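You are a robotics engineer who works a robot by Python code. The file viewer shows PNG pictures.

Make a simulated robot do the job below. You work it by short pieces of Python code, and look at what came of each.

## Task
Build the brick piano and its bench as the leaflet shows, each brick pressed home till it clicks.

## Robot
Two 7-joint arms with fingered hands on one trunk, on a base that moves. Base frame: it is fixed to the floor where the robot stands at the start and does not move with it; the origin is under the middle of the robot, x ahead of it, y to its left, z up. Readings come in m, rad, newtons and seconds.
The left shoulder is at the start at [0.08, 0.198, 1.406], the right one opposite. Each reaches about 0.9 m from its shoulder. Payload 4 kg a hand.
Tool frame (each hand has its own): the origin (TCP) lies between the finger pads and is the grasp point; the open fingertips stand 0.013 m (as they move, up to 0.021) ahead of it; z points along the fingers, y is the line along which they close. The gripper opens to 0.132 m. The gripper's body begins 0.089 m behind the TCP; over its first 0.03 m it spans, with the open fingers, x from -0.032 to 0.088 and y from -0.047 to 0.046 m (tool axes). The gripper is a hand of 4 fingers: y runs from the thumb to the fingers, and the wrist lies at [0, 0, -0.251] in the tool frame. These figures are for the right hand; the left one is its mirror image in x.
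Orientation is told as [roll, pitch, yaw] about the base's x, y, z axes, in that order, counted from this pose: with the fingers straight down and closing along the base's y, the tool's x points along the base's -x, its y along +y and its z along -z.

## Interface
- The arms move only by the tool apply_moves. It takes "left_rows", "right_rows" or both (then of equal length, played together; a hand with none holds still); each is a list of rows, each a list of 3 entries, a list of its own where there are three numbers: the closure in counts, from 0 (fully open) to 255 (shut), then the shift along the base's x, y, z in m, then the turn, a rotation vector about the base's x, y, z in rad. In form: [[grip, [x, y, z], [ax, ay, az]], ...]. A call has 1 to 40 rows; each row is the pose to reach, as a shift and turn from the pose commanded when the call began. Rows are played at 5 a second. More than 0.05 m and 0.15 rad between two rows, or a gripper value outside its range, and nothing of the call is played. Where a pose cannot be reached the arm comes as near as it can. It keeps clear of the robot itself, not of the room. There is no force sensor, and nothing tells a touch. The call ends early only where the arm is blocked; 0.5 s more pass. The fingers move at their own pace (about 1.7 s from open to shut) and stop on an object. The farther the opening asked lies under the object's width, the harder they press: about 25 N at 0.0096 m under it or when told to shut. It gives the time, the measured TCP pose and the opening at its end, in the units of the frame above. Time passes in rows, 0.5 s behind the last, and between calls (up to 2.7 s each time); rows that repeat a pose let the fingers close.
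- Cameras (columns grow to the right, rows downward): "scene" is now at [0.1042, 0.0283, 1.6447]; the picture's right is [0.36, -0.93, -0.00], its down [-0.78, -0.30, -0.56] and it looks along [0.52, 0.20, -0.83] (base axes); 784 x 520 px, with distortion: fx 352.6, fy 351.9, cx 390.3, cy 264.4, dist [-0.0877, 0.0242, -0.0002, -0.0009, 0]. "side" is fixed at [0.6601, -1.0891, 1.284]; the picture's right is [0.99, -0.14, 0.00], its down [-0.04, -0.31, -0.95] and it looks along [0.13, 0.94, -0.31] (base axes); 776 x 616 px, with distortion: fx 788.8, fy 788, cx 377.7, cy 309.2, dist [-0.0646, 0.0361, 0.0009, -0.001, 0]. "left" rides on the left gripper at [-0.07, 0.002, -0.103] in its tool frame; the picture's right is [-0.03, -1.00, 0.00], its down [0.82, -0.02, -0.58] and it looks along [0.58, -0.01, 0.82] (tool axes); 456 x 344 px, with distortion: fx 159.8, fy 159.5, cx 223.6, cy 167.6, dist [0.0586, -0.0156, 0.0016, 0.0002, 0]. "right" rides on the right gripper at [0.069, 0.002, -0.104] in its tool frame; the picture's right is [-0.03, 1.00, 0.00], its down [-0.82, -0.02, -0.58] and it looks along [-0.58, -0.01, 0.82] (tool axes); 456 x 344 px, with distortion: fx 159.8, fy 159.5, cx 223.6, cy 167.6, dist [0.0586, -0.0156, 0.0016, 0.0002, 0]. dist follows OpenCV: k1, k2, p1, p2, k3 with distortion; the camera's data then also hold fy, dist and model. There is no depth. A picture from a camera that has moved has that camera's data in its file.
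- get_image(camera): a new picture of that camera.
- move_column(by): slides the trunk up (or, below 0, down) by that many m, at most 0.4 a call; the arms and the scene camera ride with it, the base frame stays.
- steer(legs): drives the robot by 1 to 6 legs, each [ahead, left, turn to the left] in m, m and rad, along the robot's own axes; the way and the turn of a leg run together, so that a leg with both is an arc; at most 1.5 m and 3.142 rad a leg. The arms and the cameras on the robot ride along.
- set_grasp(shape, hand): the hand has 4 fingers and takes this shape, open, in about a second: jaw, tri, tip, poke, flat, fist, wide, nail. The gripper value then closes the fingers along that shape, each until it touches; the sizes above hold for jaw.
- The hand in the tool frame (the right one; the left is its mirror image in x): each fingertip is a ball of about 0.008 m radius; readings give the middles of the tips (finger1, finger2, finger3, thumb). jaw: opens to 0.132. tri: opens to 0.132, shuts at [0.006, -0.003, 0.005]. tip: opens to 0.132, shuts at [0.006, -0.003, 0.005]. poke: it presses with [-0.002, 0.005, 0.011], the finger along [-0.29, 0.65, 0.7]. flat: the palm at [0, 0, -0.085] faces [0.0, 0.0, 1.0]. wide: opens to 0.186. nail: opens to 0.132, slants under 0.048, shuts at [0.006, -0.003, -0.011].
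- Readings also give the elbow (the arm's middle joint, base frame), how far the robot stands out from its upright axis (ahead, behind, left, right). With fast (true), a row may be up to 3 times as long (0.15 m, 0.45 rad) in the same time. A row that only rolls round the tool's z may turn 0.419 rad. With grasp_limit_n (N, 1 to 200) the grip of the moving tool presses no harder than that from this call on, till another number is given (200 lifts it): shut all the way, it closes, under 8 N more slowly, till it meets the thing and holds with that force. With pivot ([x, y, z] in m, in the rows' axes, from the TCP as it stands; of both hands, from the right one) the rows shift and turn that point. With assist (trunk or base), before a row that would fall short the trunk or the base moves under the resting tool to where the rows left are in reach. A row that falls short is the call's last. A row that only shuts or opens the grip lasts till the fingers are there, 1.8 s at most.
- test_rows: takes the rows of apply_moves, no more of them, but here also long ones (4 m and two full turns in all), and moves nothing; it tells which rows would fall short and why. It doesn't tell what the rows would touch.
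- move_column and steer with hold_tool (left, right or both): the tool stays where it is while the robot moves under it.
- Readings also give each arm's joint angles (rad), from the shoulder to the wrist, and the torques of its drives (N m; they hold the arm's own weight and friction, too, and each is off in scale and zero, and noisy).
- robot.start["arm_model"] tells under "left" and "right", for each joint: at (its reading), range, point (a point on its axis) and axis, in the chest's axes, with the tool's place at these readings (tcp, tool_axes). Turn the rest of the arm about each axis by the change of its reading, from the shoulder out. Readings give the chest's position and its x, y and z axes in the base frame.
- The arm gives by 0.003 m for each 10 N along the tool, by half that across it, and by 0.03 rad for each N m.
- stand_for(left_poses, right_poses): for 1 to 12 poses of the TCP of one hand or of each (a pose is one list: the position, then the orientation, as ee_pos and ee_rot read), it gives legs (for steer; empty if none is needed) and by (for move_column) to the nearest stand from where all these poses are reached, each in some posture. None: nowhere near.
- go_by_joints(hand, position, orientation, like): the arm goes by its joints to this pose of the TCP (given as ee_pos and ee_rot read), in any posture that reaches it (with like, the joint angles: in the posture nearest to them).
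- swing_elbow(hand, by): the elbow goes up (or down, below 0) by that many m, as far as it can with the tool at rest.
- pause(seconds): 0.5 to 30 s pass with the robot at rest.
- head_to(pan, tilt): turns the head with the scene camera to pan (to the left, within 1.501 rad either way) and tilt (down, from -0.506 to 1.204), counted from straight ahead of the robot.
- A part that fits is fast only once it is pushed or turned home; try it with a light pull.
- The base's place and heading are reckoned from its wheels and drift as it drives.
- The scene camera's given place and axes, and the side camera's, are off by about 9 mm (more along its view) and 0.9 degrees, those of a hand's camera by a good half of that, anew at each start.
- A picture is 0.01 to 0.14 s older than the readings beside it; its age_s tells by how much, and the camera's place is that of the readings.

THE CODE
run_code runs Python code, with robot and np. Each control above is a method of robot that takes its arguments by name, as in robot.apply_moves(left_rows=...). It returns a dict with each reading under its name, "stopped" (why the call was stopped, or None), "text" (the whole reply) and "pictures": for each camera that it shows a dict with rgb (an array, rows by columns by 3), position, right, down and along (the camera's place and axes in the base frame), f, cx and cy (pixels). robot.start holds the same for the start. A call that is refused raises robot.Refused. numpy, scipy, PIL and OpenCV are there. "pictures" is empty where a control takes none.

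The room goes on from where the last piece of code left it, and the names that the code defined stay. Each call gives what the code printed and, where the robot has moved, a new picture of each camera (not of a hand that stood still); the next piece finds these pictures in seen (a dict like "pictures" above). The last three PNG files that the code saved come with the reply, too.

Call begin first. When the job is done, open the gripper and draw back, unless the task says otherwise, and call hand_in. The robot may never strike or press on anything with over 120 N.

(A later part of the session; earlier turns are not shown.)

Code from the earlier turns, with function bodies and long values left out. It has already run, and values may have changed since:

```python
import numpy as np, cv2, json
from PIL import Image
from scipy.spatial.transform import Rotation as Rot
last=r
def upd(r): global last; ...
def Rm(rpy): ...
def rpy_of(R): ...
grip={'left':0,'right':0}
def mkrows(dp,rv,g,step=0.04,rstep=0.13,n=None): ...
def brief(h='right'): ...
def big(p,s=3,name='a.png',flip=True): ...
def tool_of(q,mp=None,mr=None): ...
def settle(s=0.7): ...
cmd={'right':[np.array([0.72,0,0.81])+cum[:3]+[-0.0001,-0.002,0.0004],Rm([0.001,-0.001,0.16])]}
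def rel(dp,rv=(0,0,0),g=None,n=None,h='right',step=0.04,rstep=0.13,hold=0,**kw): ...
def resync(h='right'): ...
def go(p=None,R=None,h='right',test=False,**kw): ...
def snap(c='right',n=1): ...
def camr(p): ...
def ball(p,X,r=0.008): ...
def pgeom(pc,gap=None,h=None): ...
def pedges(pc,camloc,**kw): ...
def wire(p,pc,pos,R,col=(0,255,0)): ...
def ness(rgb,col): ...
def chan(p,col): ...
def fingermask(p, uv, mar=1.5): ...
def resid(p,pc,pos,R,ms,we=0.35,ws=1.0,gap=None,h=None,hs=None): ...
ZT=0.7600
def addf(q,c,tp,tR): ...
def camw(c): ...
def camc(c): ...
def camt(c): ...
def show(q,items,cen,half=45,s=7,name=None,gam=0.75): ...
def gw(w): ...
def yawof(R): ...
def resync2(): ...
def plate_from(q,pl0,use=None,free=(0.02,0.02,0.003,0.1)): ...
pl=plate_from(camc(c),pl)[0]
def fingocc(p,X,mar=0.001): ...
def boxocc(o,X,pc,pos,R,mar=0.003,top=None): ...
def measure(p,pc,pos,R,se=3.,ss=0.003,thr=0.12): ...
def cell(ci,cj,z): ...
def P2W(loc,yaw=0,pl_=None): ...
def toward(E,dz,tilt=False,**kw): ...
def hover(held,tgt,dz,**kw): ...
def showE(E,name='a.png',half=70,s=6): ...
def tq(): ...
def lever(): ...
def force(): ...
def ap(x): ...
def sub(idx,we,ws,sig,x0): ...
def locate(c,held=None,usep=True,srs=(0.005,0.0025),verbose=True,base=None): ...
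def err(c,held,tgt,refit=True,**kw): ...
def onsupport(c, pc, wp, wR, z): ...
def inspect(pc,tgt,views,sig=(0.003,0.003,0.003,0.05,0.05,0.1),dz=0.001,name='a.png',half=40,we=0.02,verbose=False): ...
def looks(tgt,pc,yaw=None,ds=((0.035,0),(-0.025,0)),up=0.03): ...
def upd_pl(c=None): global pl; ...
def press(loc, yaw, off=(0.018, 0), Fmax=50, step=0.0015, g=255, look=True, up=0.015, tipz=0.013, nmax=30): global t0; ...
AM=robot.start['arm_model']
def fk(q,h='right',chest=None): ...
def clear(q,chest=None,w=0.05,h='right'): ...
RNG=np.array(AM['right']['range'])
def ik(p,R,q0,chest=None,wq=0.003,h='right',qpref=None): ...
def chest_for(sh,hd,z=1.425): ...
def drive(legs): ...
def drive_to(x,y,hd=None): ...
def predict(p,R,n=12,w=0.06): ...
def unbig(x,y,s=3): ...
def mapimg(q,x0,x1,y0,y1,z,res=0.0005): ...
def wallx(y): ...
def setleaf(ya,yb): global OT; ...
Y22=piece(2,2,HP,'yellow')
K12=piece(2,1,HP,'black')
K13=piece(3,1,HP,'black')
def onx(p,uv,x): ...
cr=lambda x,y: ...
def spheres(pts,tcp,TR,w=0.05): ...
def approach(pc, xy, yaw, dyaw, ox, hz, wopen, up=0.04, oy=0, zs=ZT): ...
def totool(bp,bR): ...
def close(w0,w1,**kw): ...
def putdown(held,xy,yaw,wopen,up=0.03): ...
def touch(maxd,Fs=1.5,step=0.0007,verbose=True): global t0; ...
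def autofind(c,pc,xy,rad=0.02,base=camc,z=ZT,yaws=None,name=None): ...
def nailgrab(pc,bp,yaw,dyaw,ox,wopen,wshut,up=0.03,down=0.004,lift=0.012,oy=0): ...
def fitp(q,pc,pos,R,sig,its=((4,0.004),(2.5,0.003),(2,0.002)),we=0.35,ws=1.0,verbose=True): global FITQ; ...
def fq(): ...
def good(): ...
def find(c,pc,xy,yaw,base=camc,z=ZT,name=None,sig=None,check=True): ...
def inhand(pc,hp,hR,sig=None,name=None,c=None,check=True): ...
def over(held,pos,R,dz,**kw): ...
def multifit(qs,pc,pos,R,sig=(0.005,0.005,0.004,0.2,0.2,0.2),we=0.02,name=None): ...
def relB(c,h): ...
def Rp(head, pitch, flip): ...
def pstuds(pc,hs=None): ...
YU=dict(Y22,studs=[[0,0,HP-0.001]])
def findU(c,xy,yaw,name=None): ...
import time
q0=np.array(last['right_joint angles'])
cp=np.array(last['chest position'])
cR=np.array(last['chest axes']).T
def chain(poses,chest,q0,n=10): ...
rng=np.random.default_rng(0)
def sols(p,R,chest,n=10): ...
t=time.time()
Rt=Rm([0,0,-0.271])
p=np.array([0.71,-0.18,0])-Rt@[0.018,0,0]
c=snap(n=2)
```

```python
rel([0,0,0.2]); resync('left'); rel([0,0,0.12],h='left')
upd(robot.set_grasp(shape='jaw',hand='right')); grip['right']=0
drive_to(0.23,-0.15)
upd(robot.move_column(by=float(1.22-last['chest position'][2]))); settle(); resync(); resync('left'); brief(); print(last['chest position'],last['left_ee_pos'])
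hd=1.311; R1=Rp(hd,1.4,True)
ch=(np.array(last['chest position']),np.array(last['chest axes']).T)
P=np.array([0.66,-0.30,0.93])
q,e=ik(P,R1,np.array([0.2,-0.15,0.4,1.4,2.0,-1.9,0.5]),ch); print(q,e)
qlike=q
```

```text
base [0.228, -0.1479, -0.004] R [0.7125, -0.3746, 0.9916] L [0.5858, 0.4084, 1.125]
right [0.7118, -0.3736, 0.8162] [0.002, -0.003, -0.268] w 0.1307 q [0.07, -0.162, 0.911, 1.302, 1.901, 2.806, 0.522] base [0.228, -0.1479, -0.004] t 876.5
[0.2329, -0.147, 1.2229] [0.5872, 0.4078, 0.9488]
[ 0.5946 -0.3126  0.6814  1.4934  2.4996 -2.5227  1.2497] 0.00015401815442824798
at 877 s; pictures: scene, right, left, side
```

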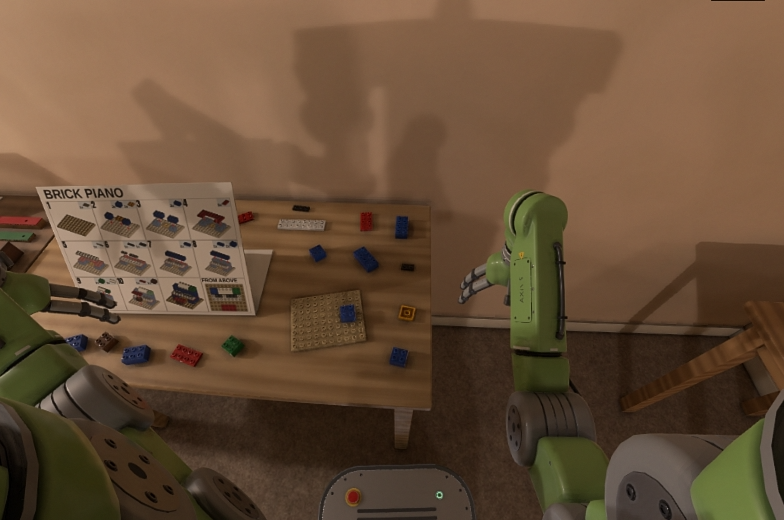

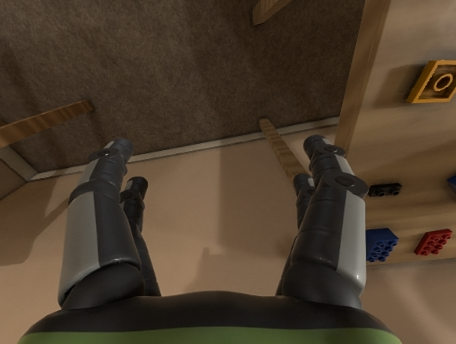

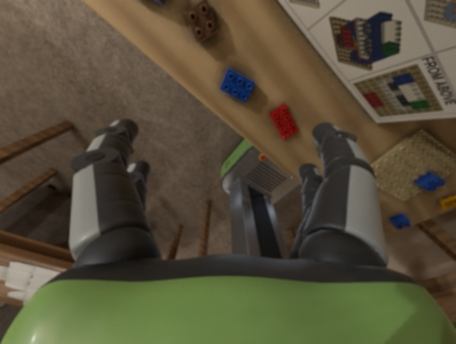

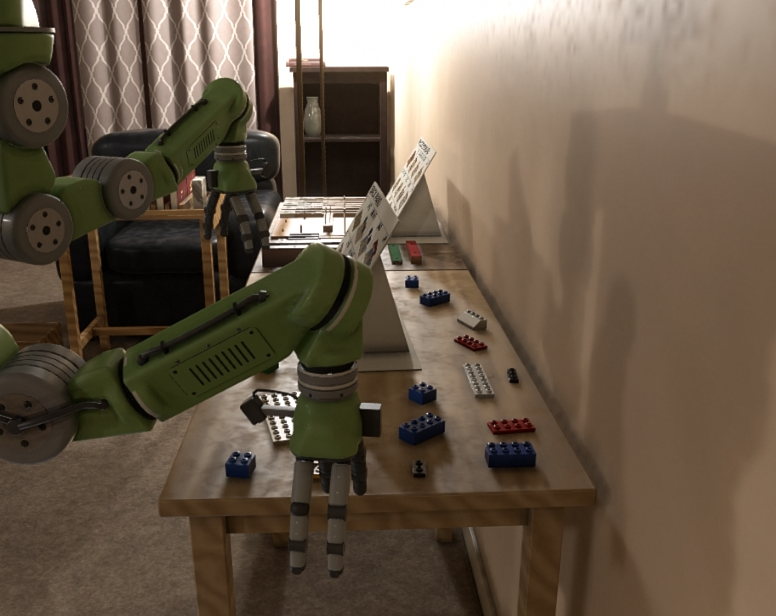

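```python
rel([-0.02,0,0.075],g=gw(0.06))
P=np.array([0.69,-0.27,0.93]); q,e=ik(P,R1,qlike,ch); print(q,e)
r=upd(robot.go_by_joints(hand='right',position=[float(v) for v in P],orientation=[float(v) for v in rpy_of(R1)],like=[float(v) for v in q])); print(r['text'][:300]); settle(); resync(); brief()
```

```text
[ 0.4773 -0.2583  0.641   1.484   2.3162 -2.3105  1.111 ] 3.516875915265579e-05
t: 884.7
left_ee_pos: [0.5856, 0.4085, 0.9493]
left_ee_rot: [0.002, -0.007, 0.598]
left_grip_width: 0.1317
left_shape: jaw
left_fingertips: [[-0.0179, 0.0739, 0.0041], [0.0175, 0.0737, 0.0054], [0.0179, -0.0748, 0.0051], [-0.0177, -0.0745, 0.0057]]
left_joint angles: [0.922, 0.01, 1.674, 0.387, 1.31
right [0.6894, -0.2696, 0.9297] [-0.011, 1.401, -1.84] w 0.0598 q [0.476, -0.466, 1.086, 1.203, 2.299, -2.3, 1.059] base [0.228, -0.1479, -0.004] t 885.4
at 885 s; pictures: scene, right, side
```

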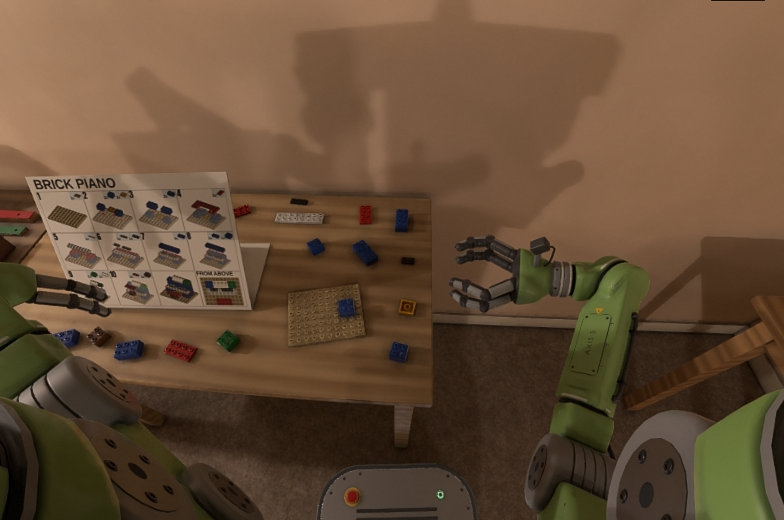

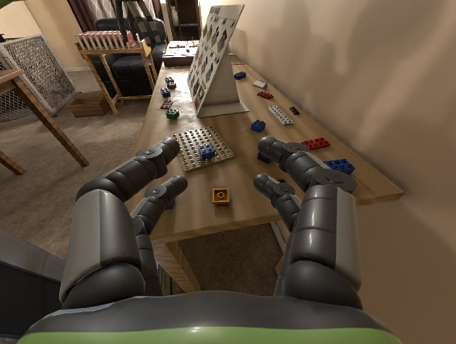

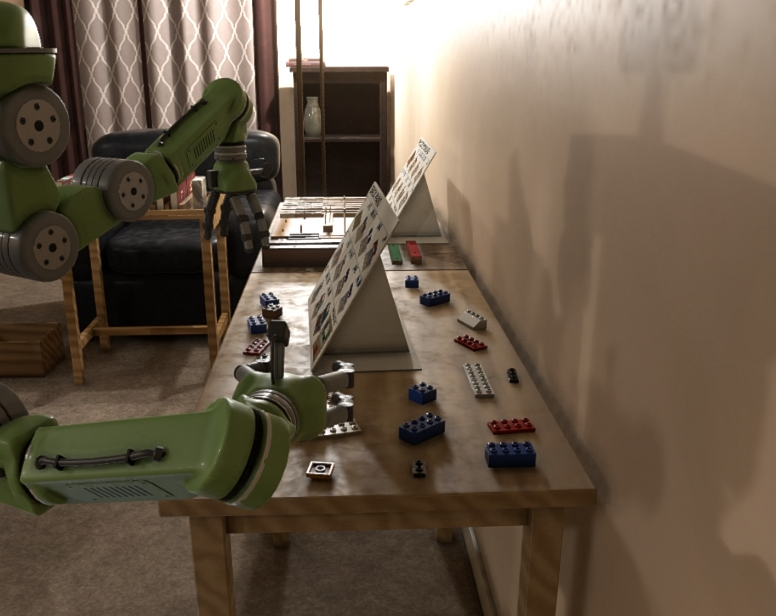

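```python
oB=np.array([-0.018,0,0.005]); hv=np.array([np.cos(hd),np.sin(hd),0])
Pp=np.array([0.7104,-0.1805,ZT+0.0085])-0.010*hv
go(Pp+[0,0,0.05]-R1@oB,R1,step=0.03); resync2()
c=snap(n=2); yp,yR=findU(c,(0.7104,-0.1805),-0.26,'a.png'); brief(); print(c['tips']); big(c,2,'b.png',flip=False)
```

```text
resync [-1.2  0.8  0.1] [2.5 1.4 2.4]
  foundU [ 0.7078 -0.1788  0.7642] -0.233 65
right [0.7067, -0.1911, 0.8375] [-0.012, 1.402, -1.84] w 0.0598 q [0.25, -0.419, 0.878, 1.122, 2.014, -1.902, 0.625] base [0.228, -0.1479, -0.004] t 887.6
[[ 0.0177  0.0374  0.0054]
 [-0.0179  0.039   0.0051]
 [-0.0172 -0.0381  0.0052]
 [ 0.0186 -0.0382  0.0049]]
at 888 s; pictures: scene, right, side, a.png, b.png
```

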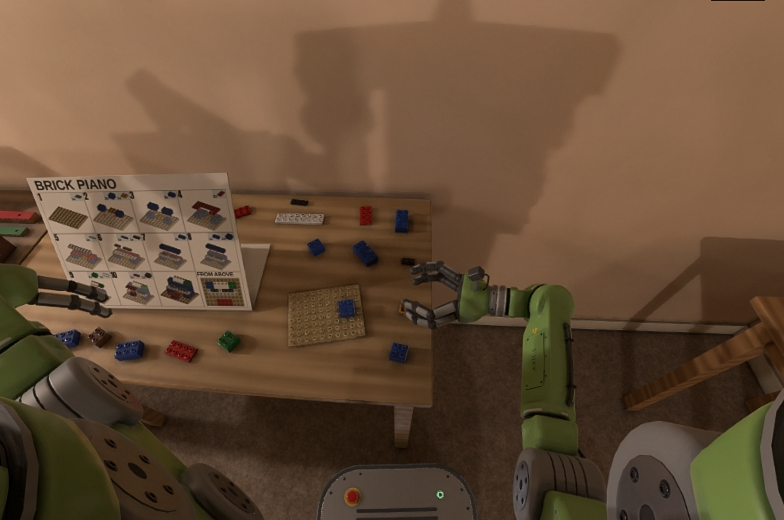

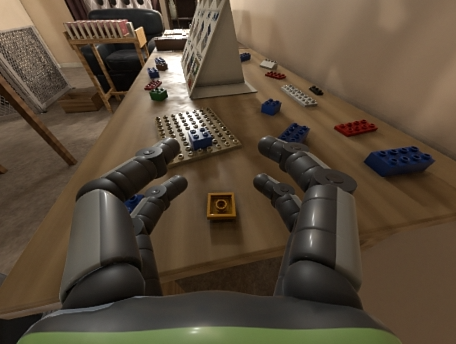

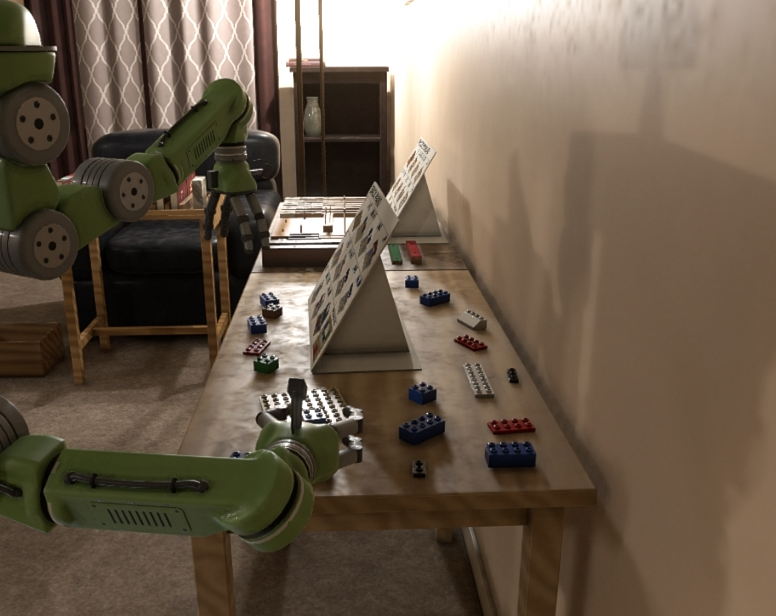

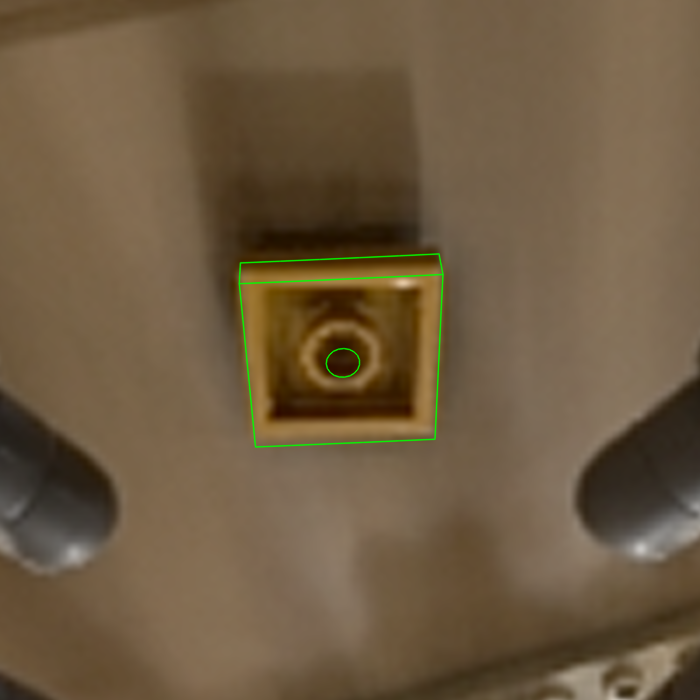

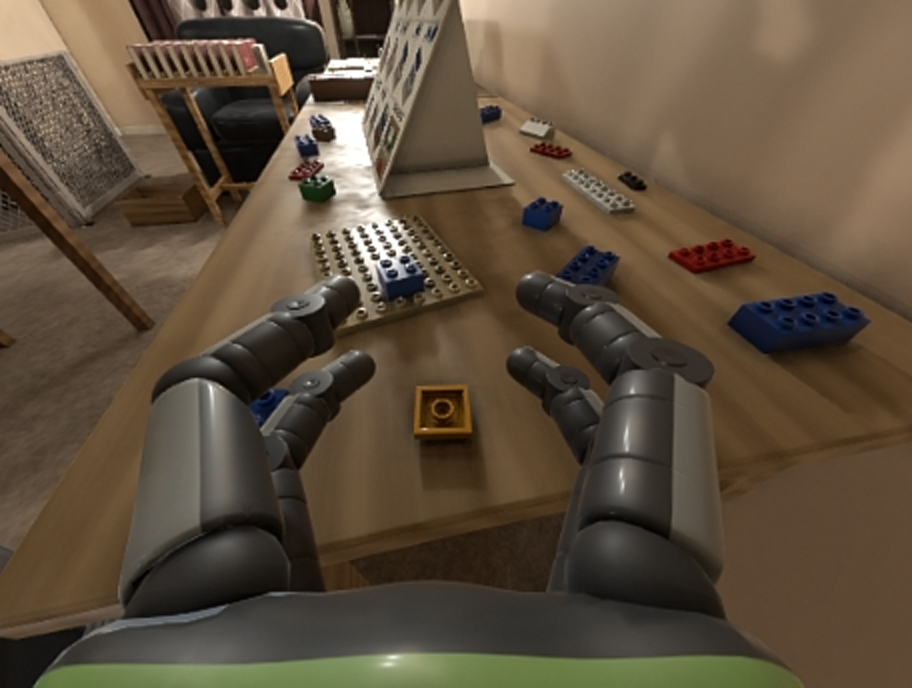

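```python
hd=yawof(yR)+np.pi/2-0.01; R1=Rp(hd,1.4,True); hv=np.array([np.cos(hd),np.sin(hd),0])
Pp=np.r_[yp[:2],ZT+0.0085]-0.009*hv
go(Pp+[0,0,0.012]-R1@oB,R1,step=0.015,g=gw(0.046),hold=2); settle(0.5)
c=snap(n=2); yp,yR=findU(c,yp,yawof(yR)); Pp=np.r_[yp[:2],ZT+0.0085]-0.009*hv
go(Pp+[0,0,0.004]-R1@oB,R1)
t0=tq()[3]
for i in range(4):
    settle(0.5); c=snap(n=2); tp,tR=tool_of(camr(c)); print(round((cmd['right'][0]+R1@oB)[2]-ZT,4),np.round((tp+tR@oB-(cmd['right'][0]+R1@oB))*1000,1),round(force(),1),np.round(tq(),2))
    if i<3: rel([0,0,-0.0015])
yp2,yR2=findU(c,yp,yawof(yR),'a.png'); big(c,2,'b.png',flip=False)
```

```text
foundU [ 0.708  -0.1773  0.7642] -0.206 70
0.0125 [ 0.9 -0.6 -0.4] 1.2 [ 0.28  3.97 11.66  8.45  1.45  0.23  0.06]
0.011 [ 2.2 -1.5  0.1] 0.9 [ 0.3   3.84 11.75  8.58  1.45  0.24  0.07]
0.0095 [ 0.8 -1.6  0.4] 1.0 [ 0.36  3.91 11.74  8.54  1.46  0.22  0.07]
0.008 [ 1.2 -1.4 -0.1] 0.8 [ 0.21  3.83 11.81  8.59  1.43  0.22  0.06]
  foundU [ 0.7077 -0.1775  0.7642] -0.203 79
at 894 s; pictures: scene, right, side, a.png, b.png
```

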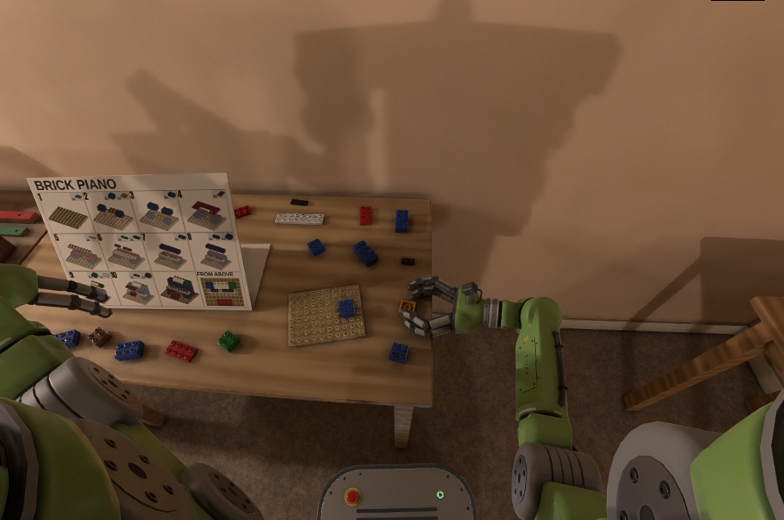

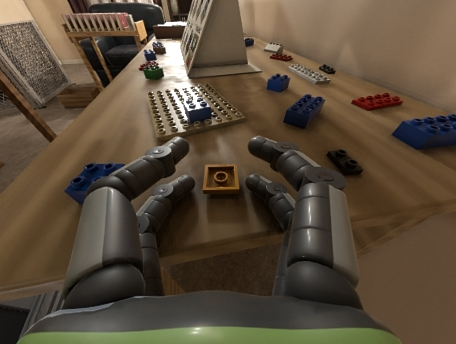

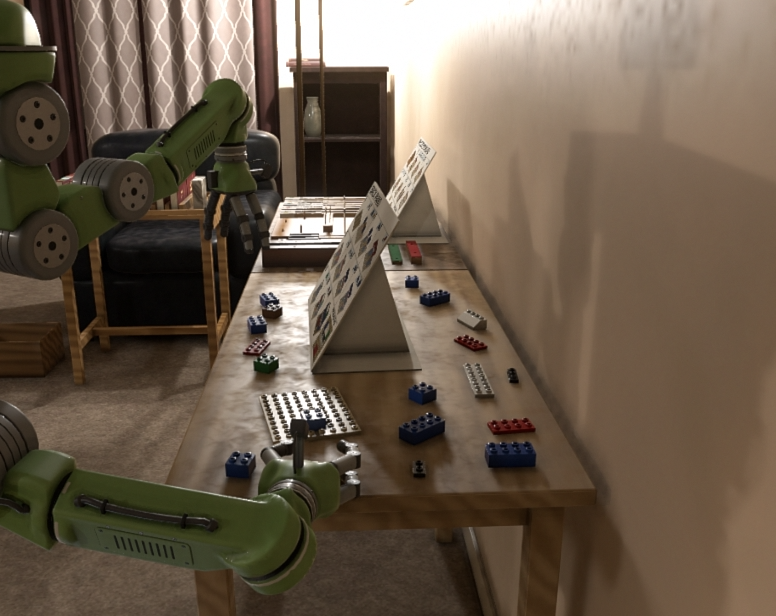

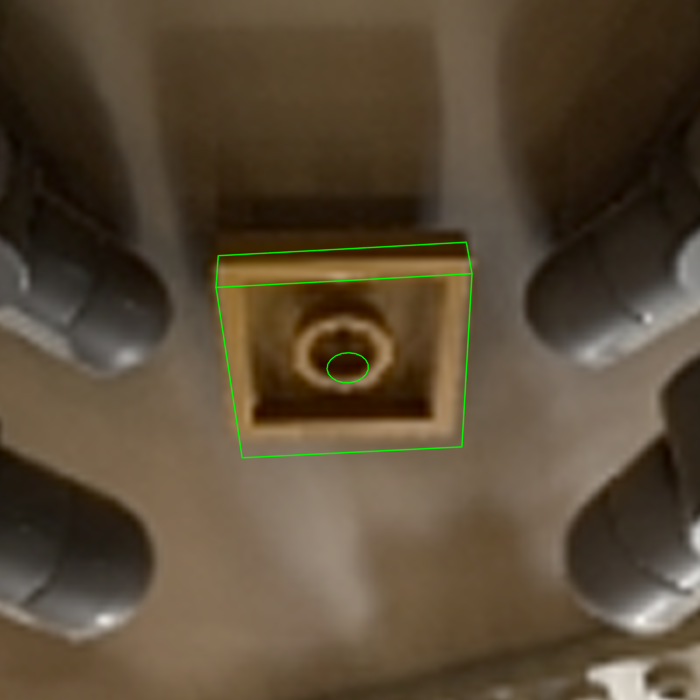

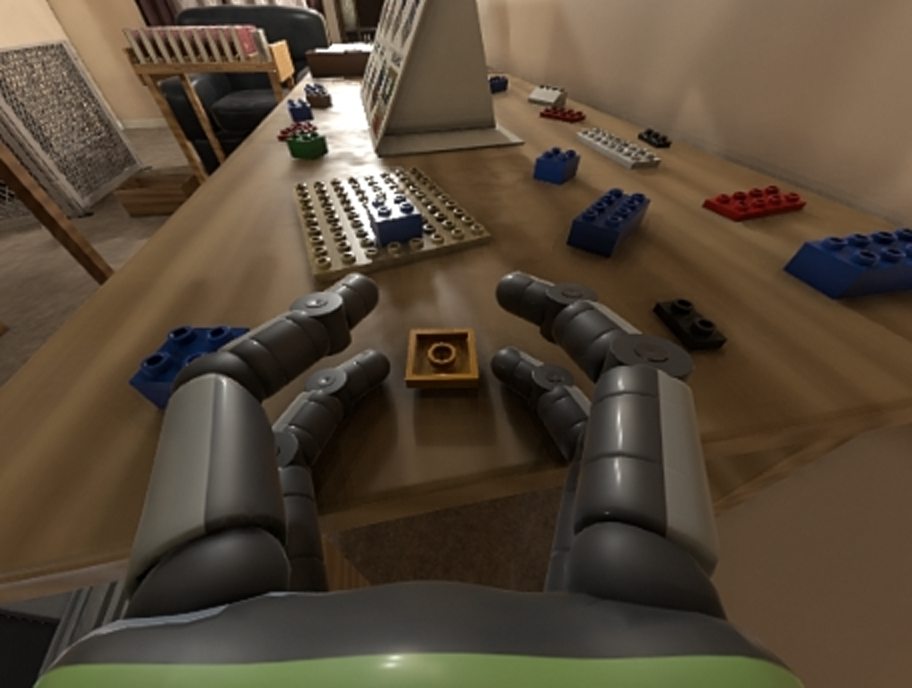

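```python
b=tq().copy()
for i in range(5):
    rel([0,0,-0.001],hold=1); d=tq()-b; print(round((cmd['right'][0]+R1@oB)[2]-ZT,4),np.round(d,2))
    if abs(d[4])>0.1: break
c=snap(n=2); q=camt(c); bp,bR=findU(c,yp,yawof(yR)); hU=totool(bp,bR); print(hU[0])
rel([0,0,0],g=gw(0.034),hold=1); rel([0,0,0],g=gw(0.021),hold=2); settle(0.5)
c1=snap(); rel([0,0,0.012],step=0.006); settle(0.5); c2=snap(); print(c2['w'],c2['tips'])
Image.fromarray(np.hstack([show(camt(x),[(YU,)+hU],hU[0],50,6) for x in (c,c1,c2)])).save('a.png')
```

```text
0.007 [ 0.37  0.07 -0.7  -0.72 -0.27 -0.09  0.  ]
  foundU [ 0.7071 -0.1785  0.7642] -0.193 81
[-0.0195 -0.0006  0.0129]
0.0212 [[ 0.0183  0.0194  0.0055]
 [-0.0173  0.0209  0.0056]
 [-0.017  -0.0206  0.0062]
 [ 0.0191 -0.0175  0.0065]]
at 899 s; pictures: scene, right, side, a.png
```

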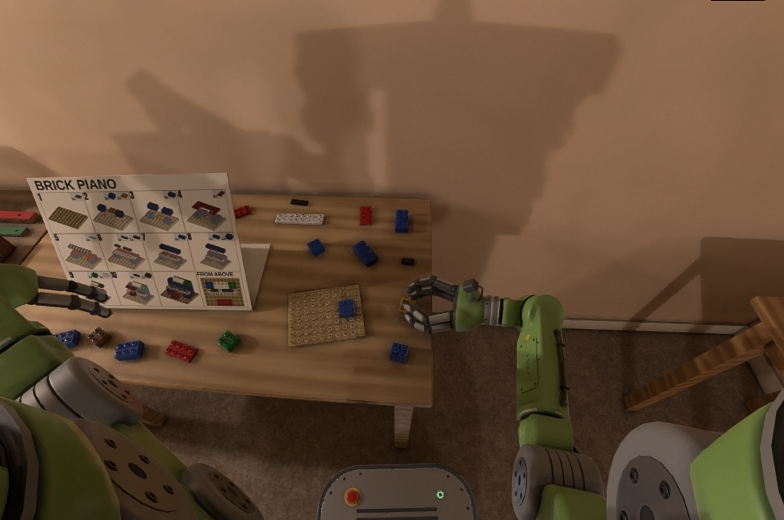

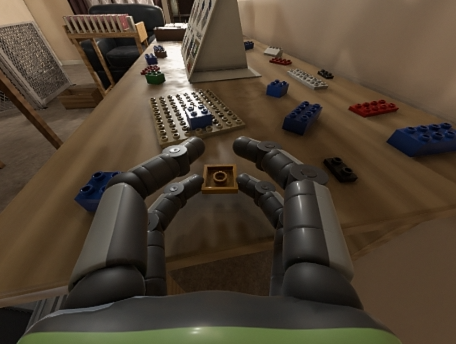

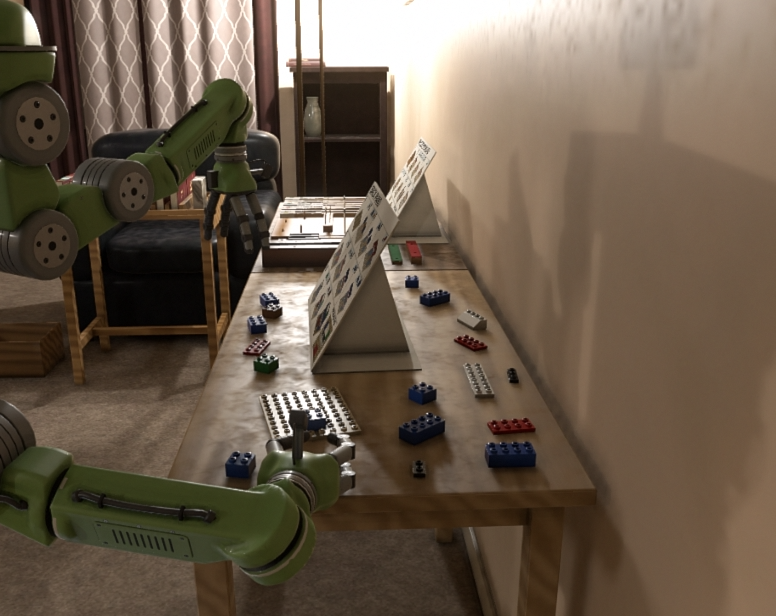

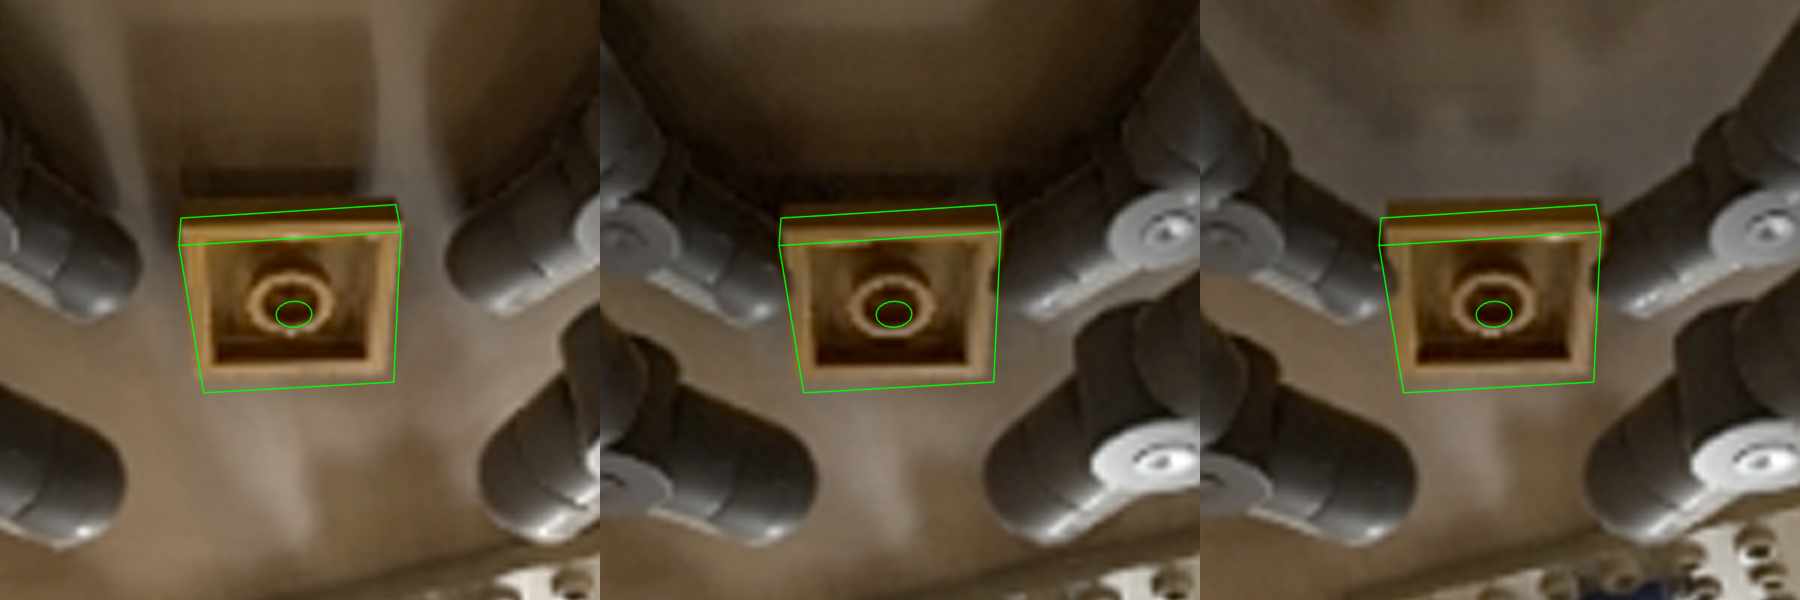

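```python
Ra=Rp(hd,0.72,True); R3=Rp(hd,0.72,False)
Prel=np.array([0.72,-0.135,0])
pT=Prel-R3@oB; pT[2]=0.805
rel([0,0,0.012],step=0.012)
go(pT,Ra,step=0.02,rstep=0.1); brief()
rv=-np.pi*cmd['right'][1][:,2]
print(robot.test_rows(right_rows=mkrows(np.zeros(3),rv,grip['right'],0.04,0.27))['text'][-300:])
rel([0,0,0],rv,rstep=0.27); brief()
c3=snap(); big(c3,2,'a.png'); print(c3['tips'])
```

```text
right [0.7174, -0.1524, 0.8055] [0.009, 0.716, -1.812] w 0.0204 q [-0.093, -0.415, 1.087, 1.206, 1.292, -1.932, 1.072] base [0.228, -0.1479, -0.004] t 901.9
every row is in reach
right fingertips at the last pose, as now bent (base frame): [[0.697, -0.158, 0.79], [0.702, -0.131, 0.813], [0.742, -0.14, 0.813], [0.733, -0.167, 0.788]]
right [0.7171, -0.1523, 0.8056] [0.003, -0.721, 1.332] w 0.0204 q [-0.087, -0.164, 0.609, 1.56, 1.401, -2.098, -1.904] base [0.228, -0.1479, -0.004] t 904.8
[[ 0.0183  0.0194  0.0055]
 [-0.0176  0.0213  0.0053]
 [-0.017  -0.0206  0.0062]
 [ 0.0191 -0.0175  0.0065]]
at 905 s; pictures: scene, right, side, a.png
```

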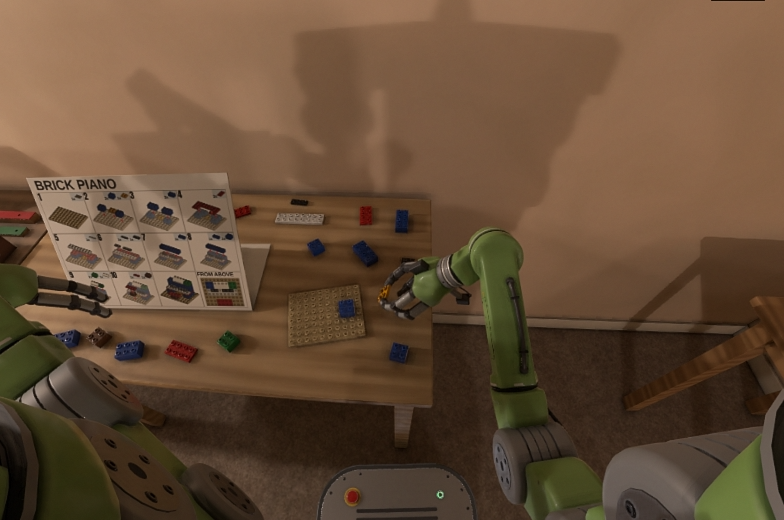

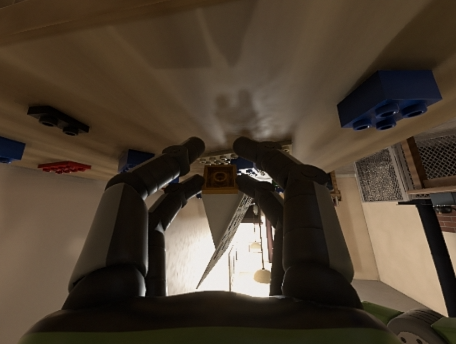

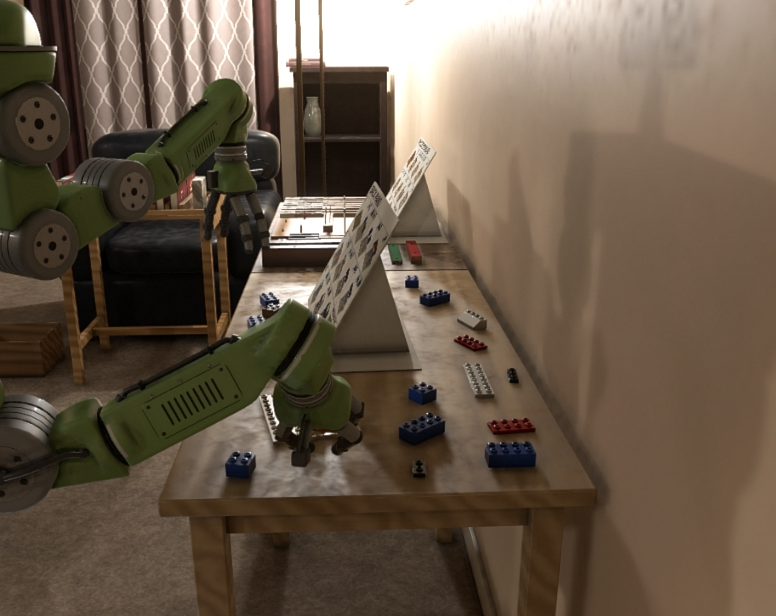

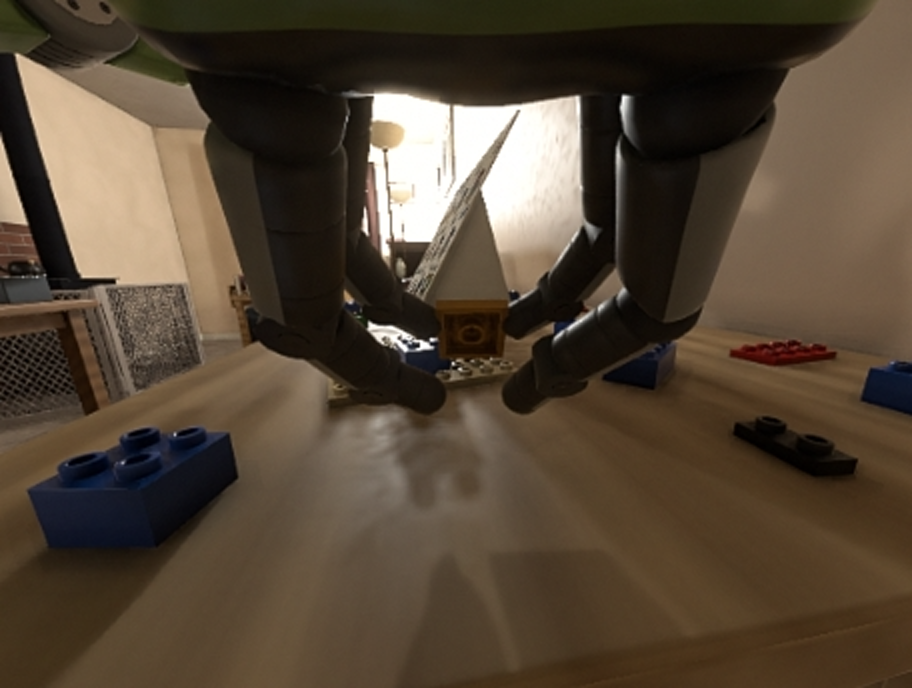

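```python
rel([0,0,-0.019],step=0.007); settle(0.5); print(np.round(tq(),2))
rel([0,0,0],g=gw(0.07),hold=2); settle(0.5)
c=snap(); big(c,2,'a.png')
rel([0,0,0.05],step=0.02); brief()
```

```text
[ 0.27  5.14 11.78  8.85  0.83  0.35  0.03]
right [0.7166, -0.1529, 0.8367] [0.003, -0.719, 1.332] w 0.0689 q [-0.087, -0.175, 0.695, 1.567, 1.466, -2.196, -1.792] base [0.228, -0.1479, -0.004] t 909.8
at 910 s; pictures: scene, right, side, a.png
```

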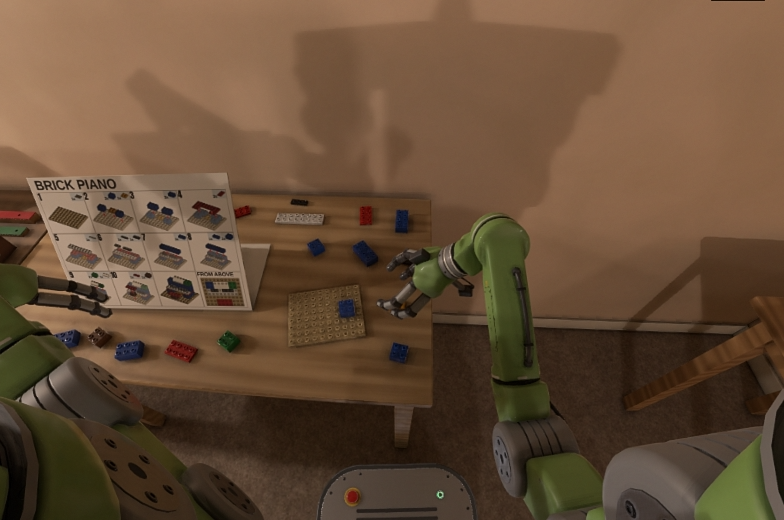

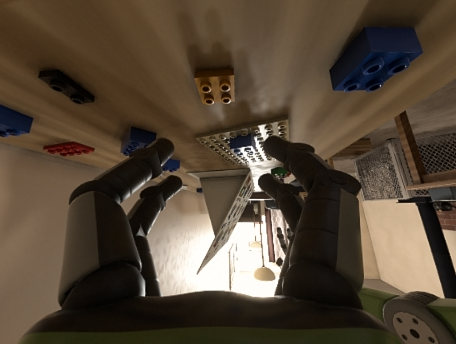

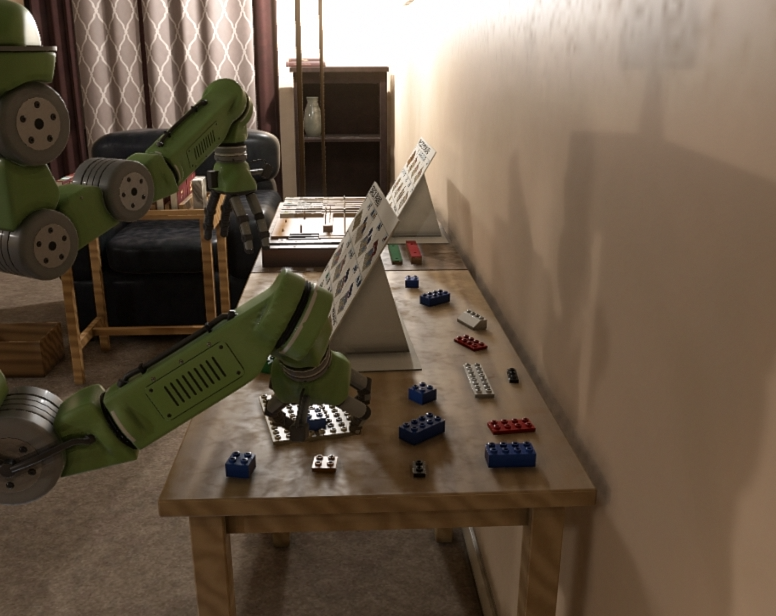

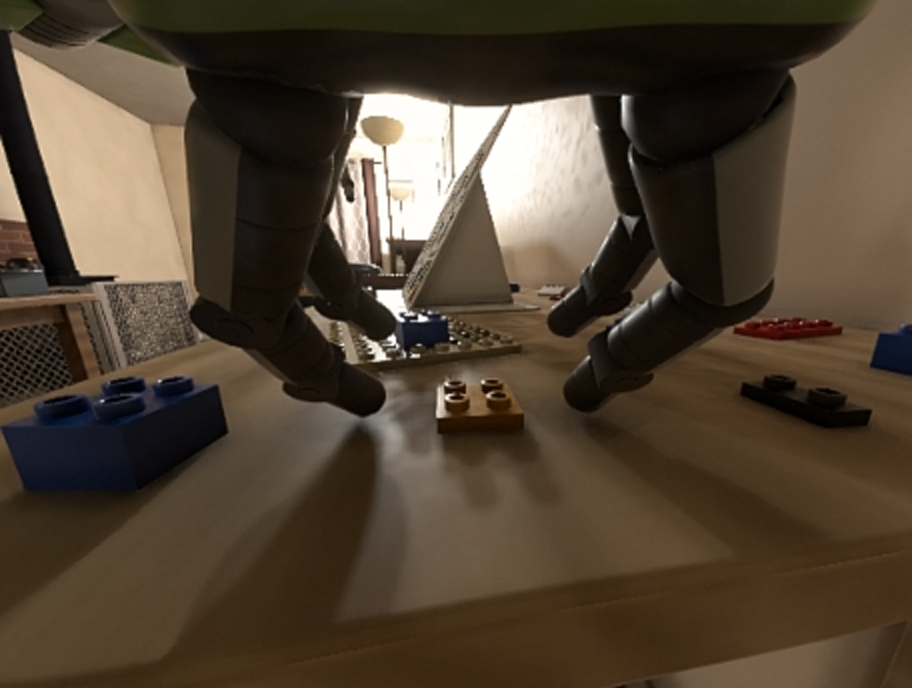

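```python
c=snap(n=2); 
try: yp,yR=autofind(c,Y22,(0.715,-0.155),0.025,base=camw)
except Exception as e: print(e)
upd(robot.move_column(by=float(1.36-last['chest position'][2]))); settle(); resync(); resync('left'); brief()
go([0.69,-0.30,0.96],step=0.04)
P=np.array([0.66,-0.32,0.93]); R=Rm([0,0,0.3]); q,e=ik(P,R,np.array([0,0,0.5,1.5,2.3,2.3,0.5])); print(q,e)
r=upd(robot.go_by_joints(hand='right',position=[float(v) for v in P],orientation=[0,0,0.3],like=[float(v) for v in q])); settle(); resync(); brief()
upd(robot.set_grasp(shape='nail',hand='right')); grip['right']=0
drive_to(0.23,0.12); drive_to(0.285,0.12); print(last['chest position']); print(K12,K13)
```

```text
auto score 0.45
  found [ 0.717  -0.1579  0.76  ] -0.1766 studs 4/4 rms 0.10
right [0.7171, -0.1521, 0.9957] [0.003, -0.721, 1.332] w 0.0689 q [-0.087, -0.157, 0.668, 1.587, 1.478, -2.211, -1.777] base [0.228, -0.1479, -0.004] t 913.0
[-0.0786 -0.3983  1.0012  1.4072  2.0022  2.6891  0.2075] 0.00010945635130989551
right [0.6603, -0.32, 0.9294] [0.001, 0.006, 0.297] w 0.0689 q [-0.073, -0.318, 0.798, 1.51, 2.046, 2.642, 0.246] base [0.228, -0.1479, -0.004] t 921.1
base [0.228, 0.1189, -0.002] R [0.6612, -0.0515, 0.9308] L [0.586, 0.6791, 1.1062]
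base [0.287, 0.1215, -0.004] R [0.719, -0.0506, 0.9296] L [0.645, 0.678, 1.1063]
[0.2914, 0.1208, 1.3831]
{'nx': 2, 'ny': 1, 'h': 0.0064, 'col': 'black', 'slope': False} {'nx': 3, 'ny': 1, 'h': 0.0064, 'col': 'black', 'slope': False}
at 928 s; pictures: scene, right, left, side
```

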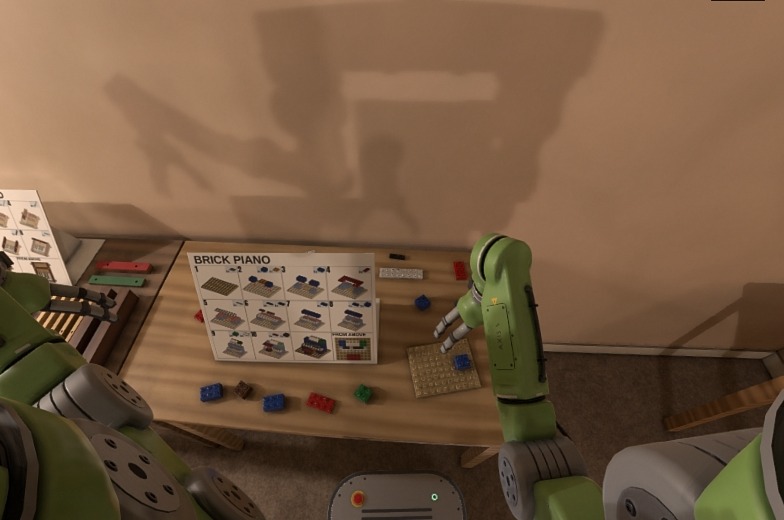

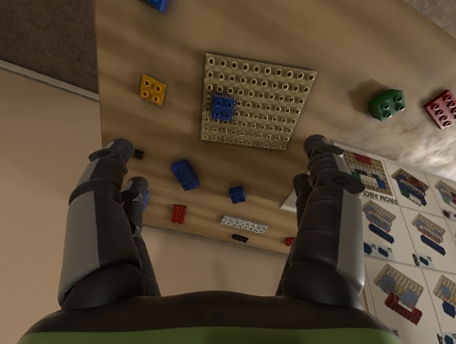

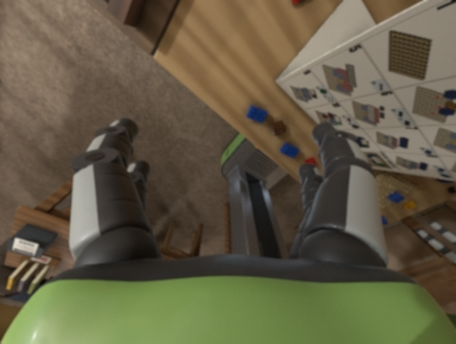

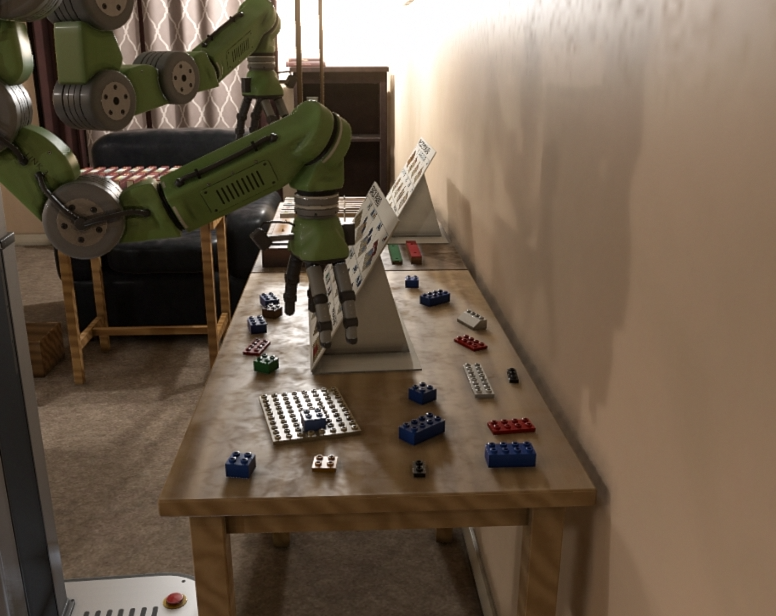

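```python
tY=(cell(4.5,4.5,0),np.pi/2)
w,wR=P2W(*tY); Rt=Rm([0,0,pl[3]+np.pi/2])
go(w+[0,0,0.045]-Rt@[0.018,0,0],Rt,g=gw(0.04)); resync2()
c=snap(n=2); big(c,2,'a.png'); print(plate_from(camc(c),pl),pl); brief()
```

```text
resync [-0.8  0.5  0.8] [ 0.2  6.1 -1.4]
(array([ 0.7003, -0.0016,  0.7712,  0.1364]), 68, np.float64(0.09431144266434165)) [0.7003 0.0006 0.7708 0.1296]
right [0.7136, 0.0208, 0.8123] [0.006, -0.001, 1.699] w 0.0383 q [-0.274, -0.216, 0.543, 1.339, 2.456, 2.051, -0.543] base [0.2869, 0.1215, -0.004] t 931.3
at 931 s; pictures: scene, right, side, a.png
```

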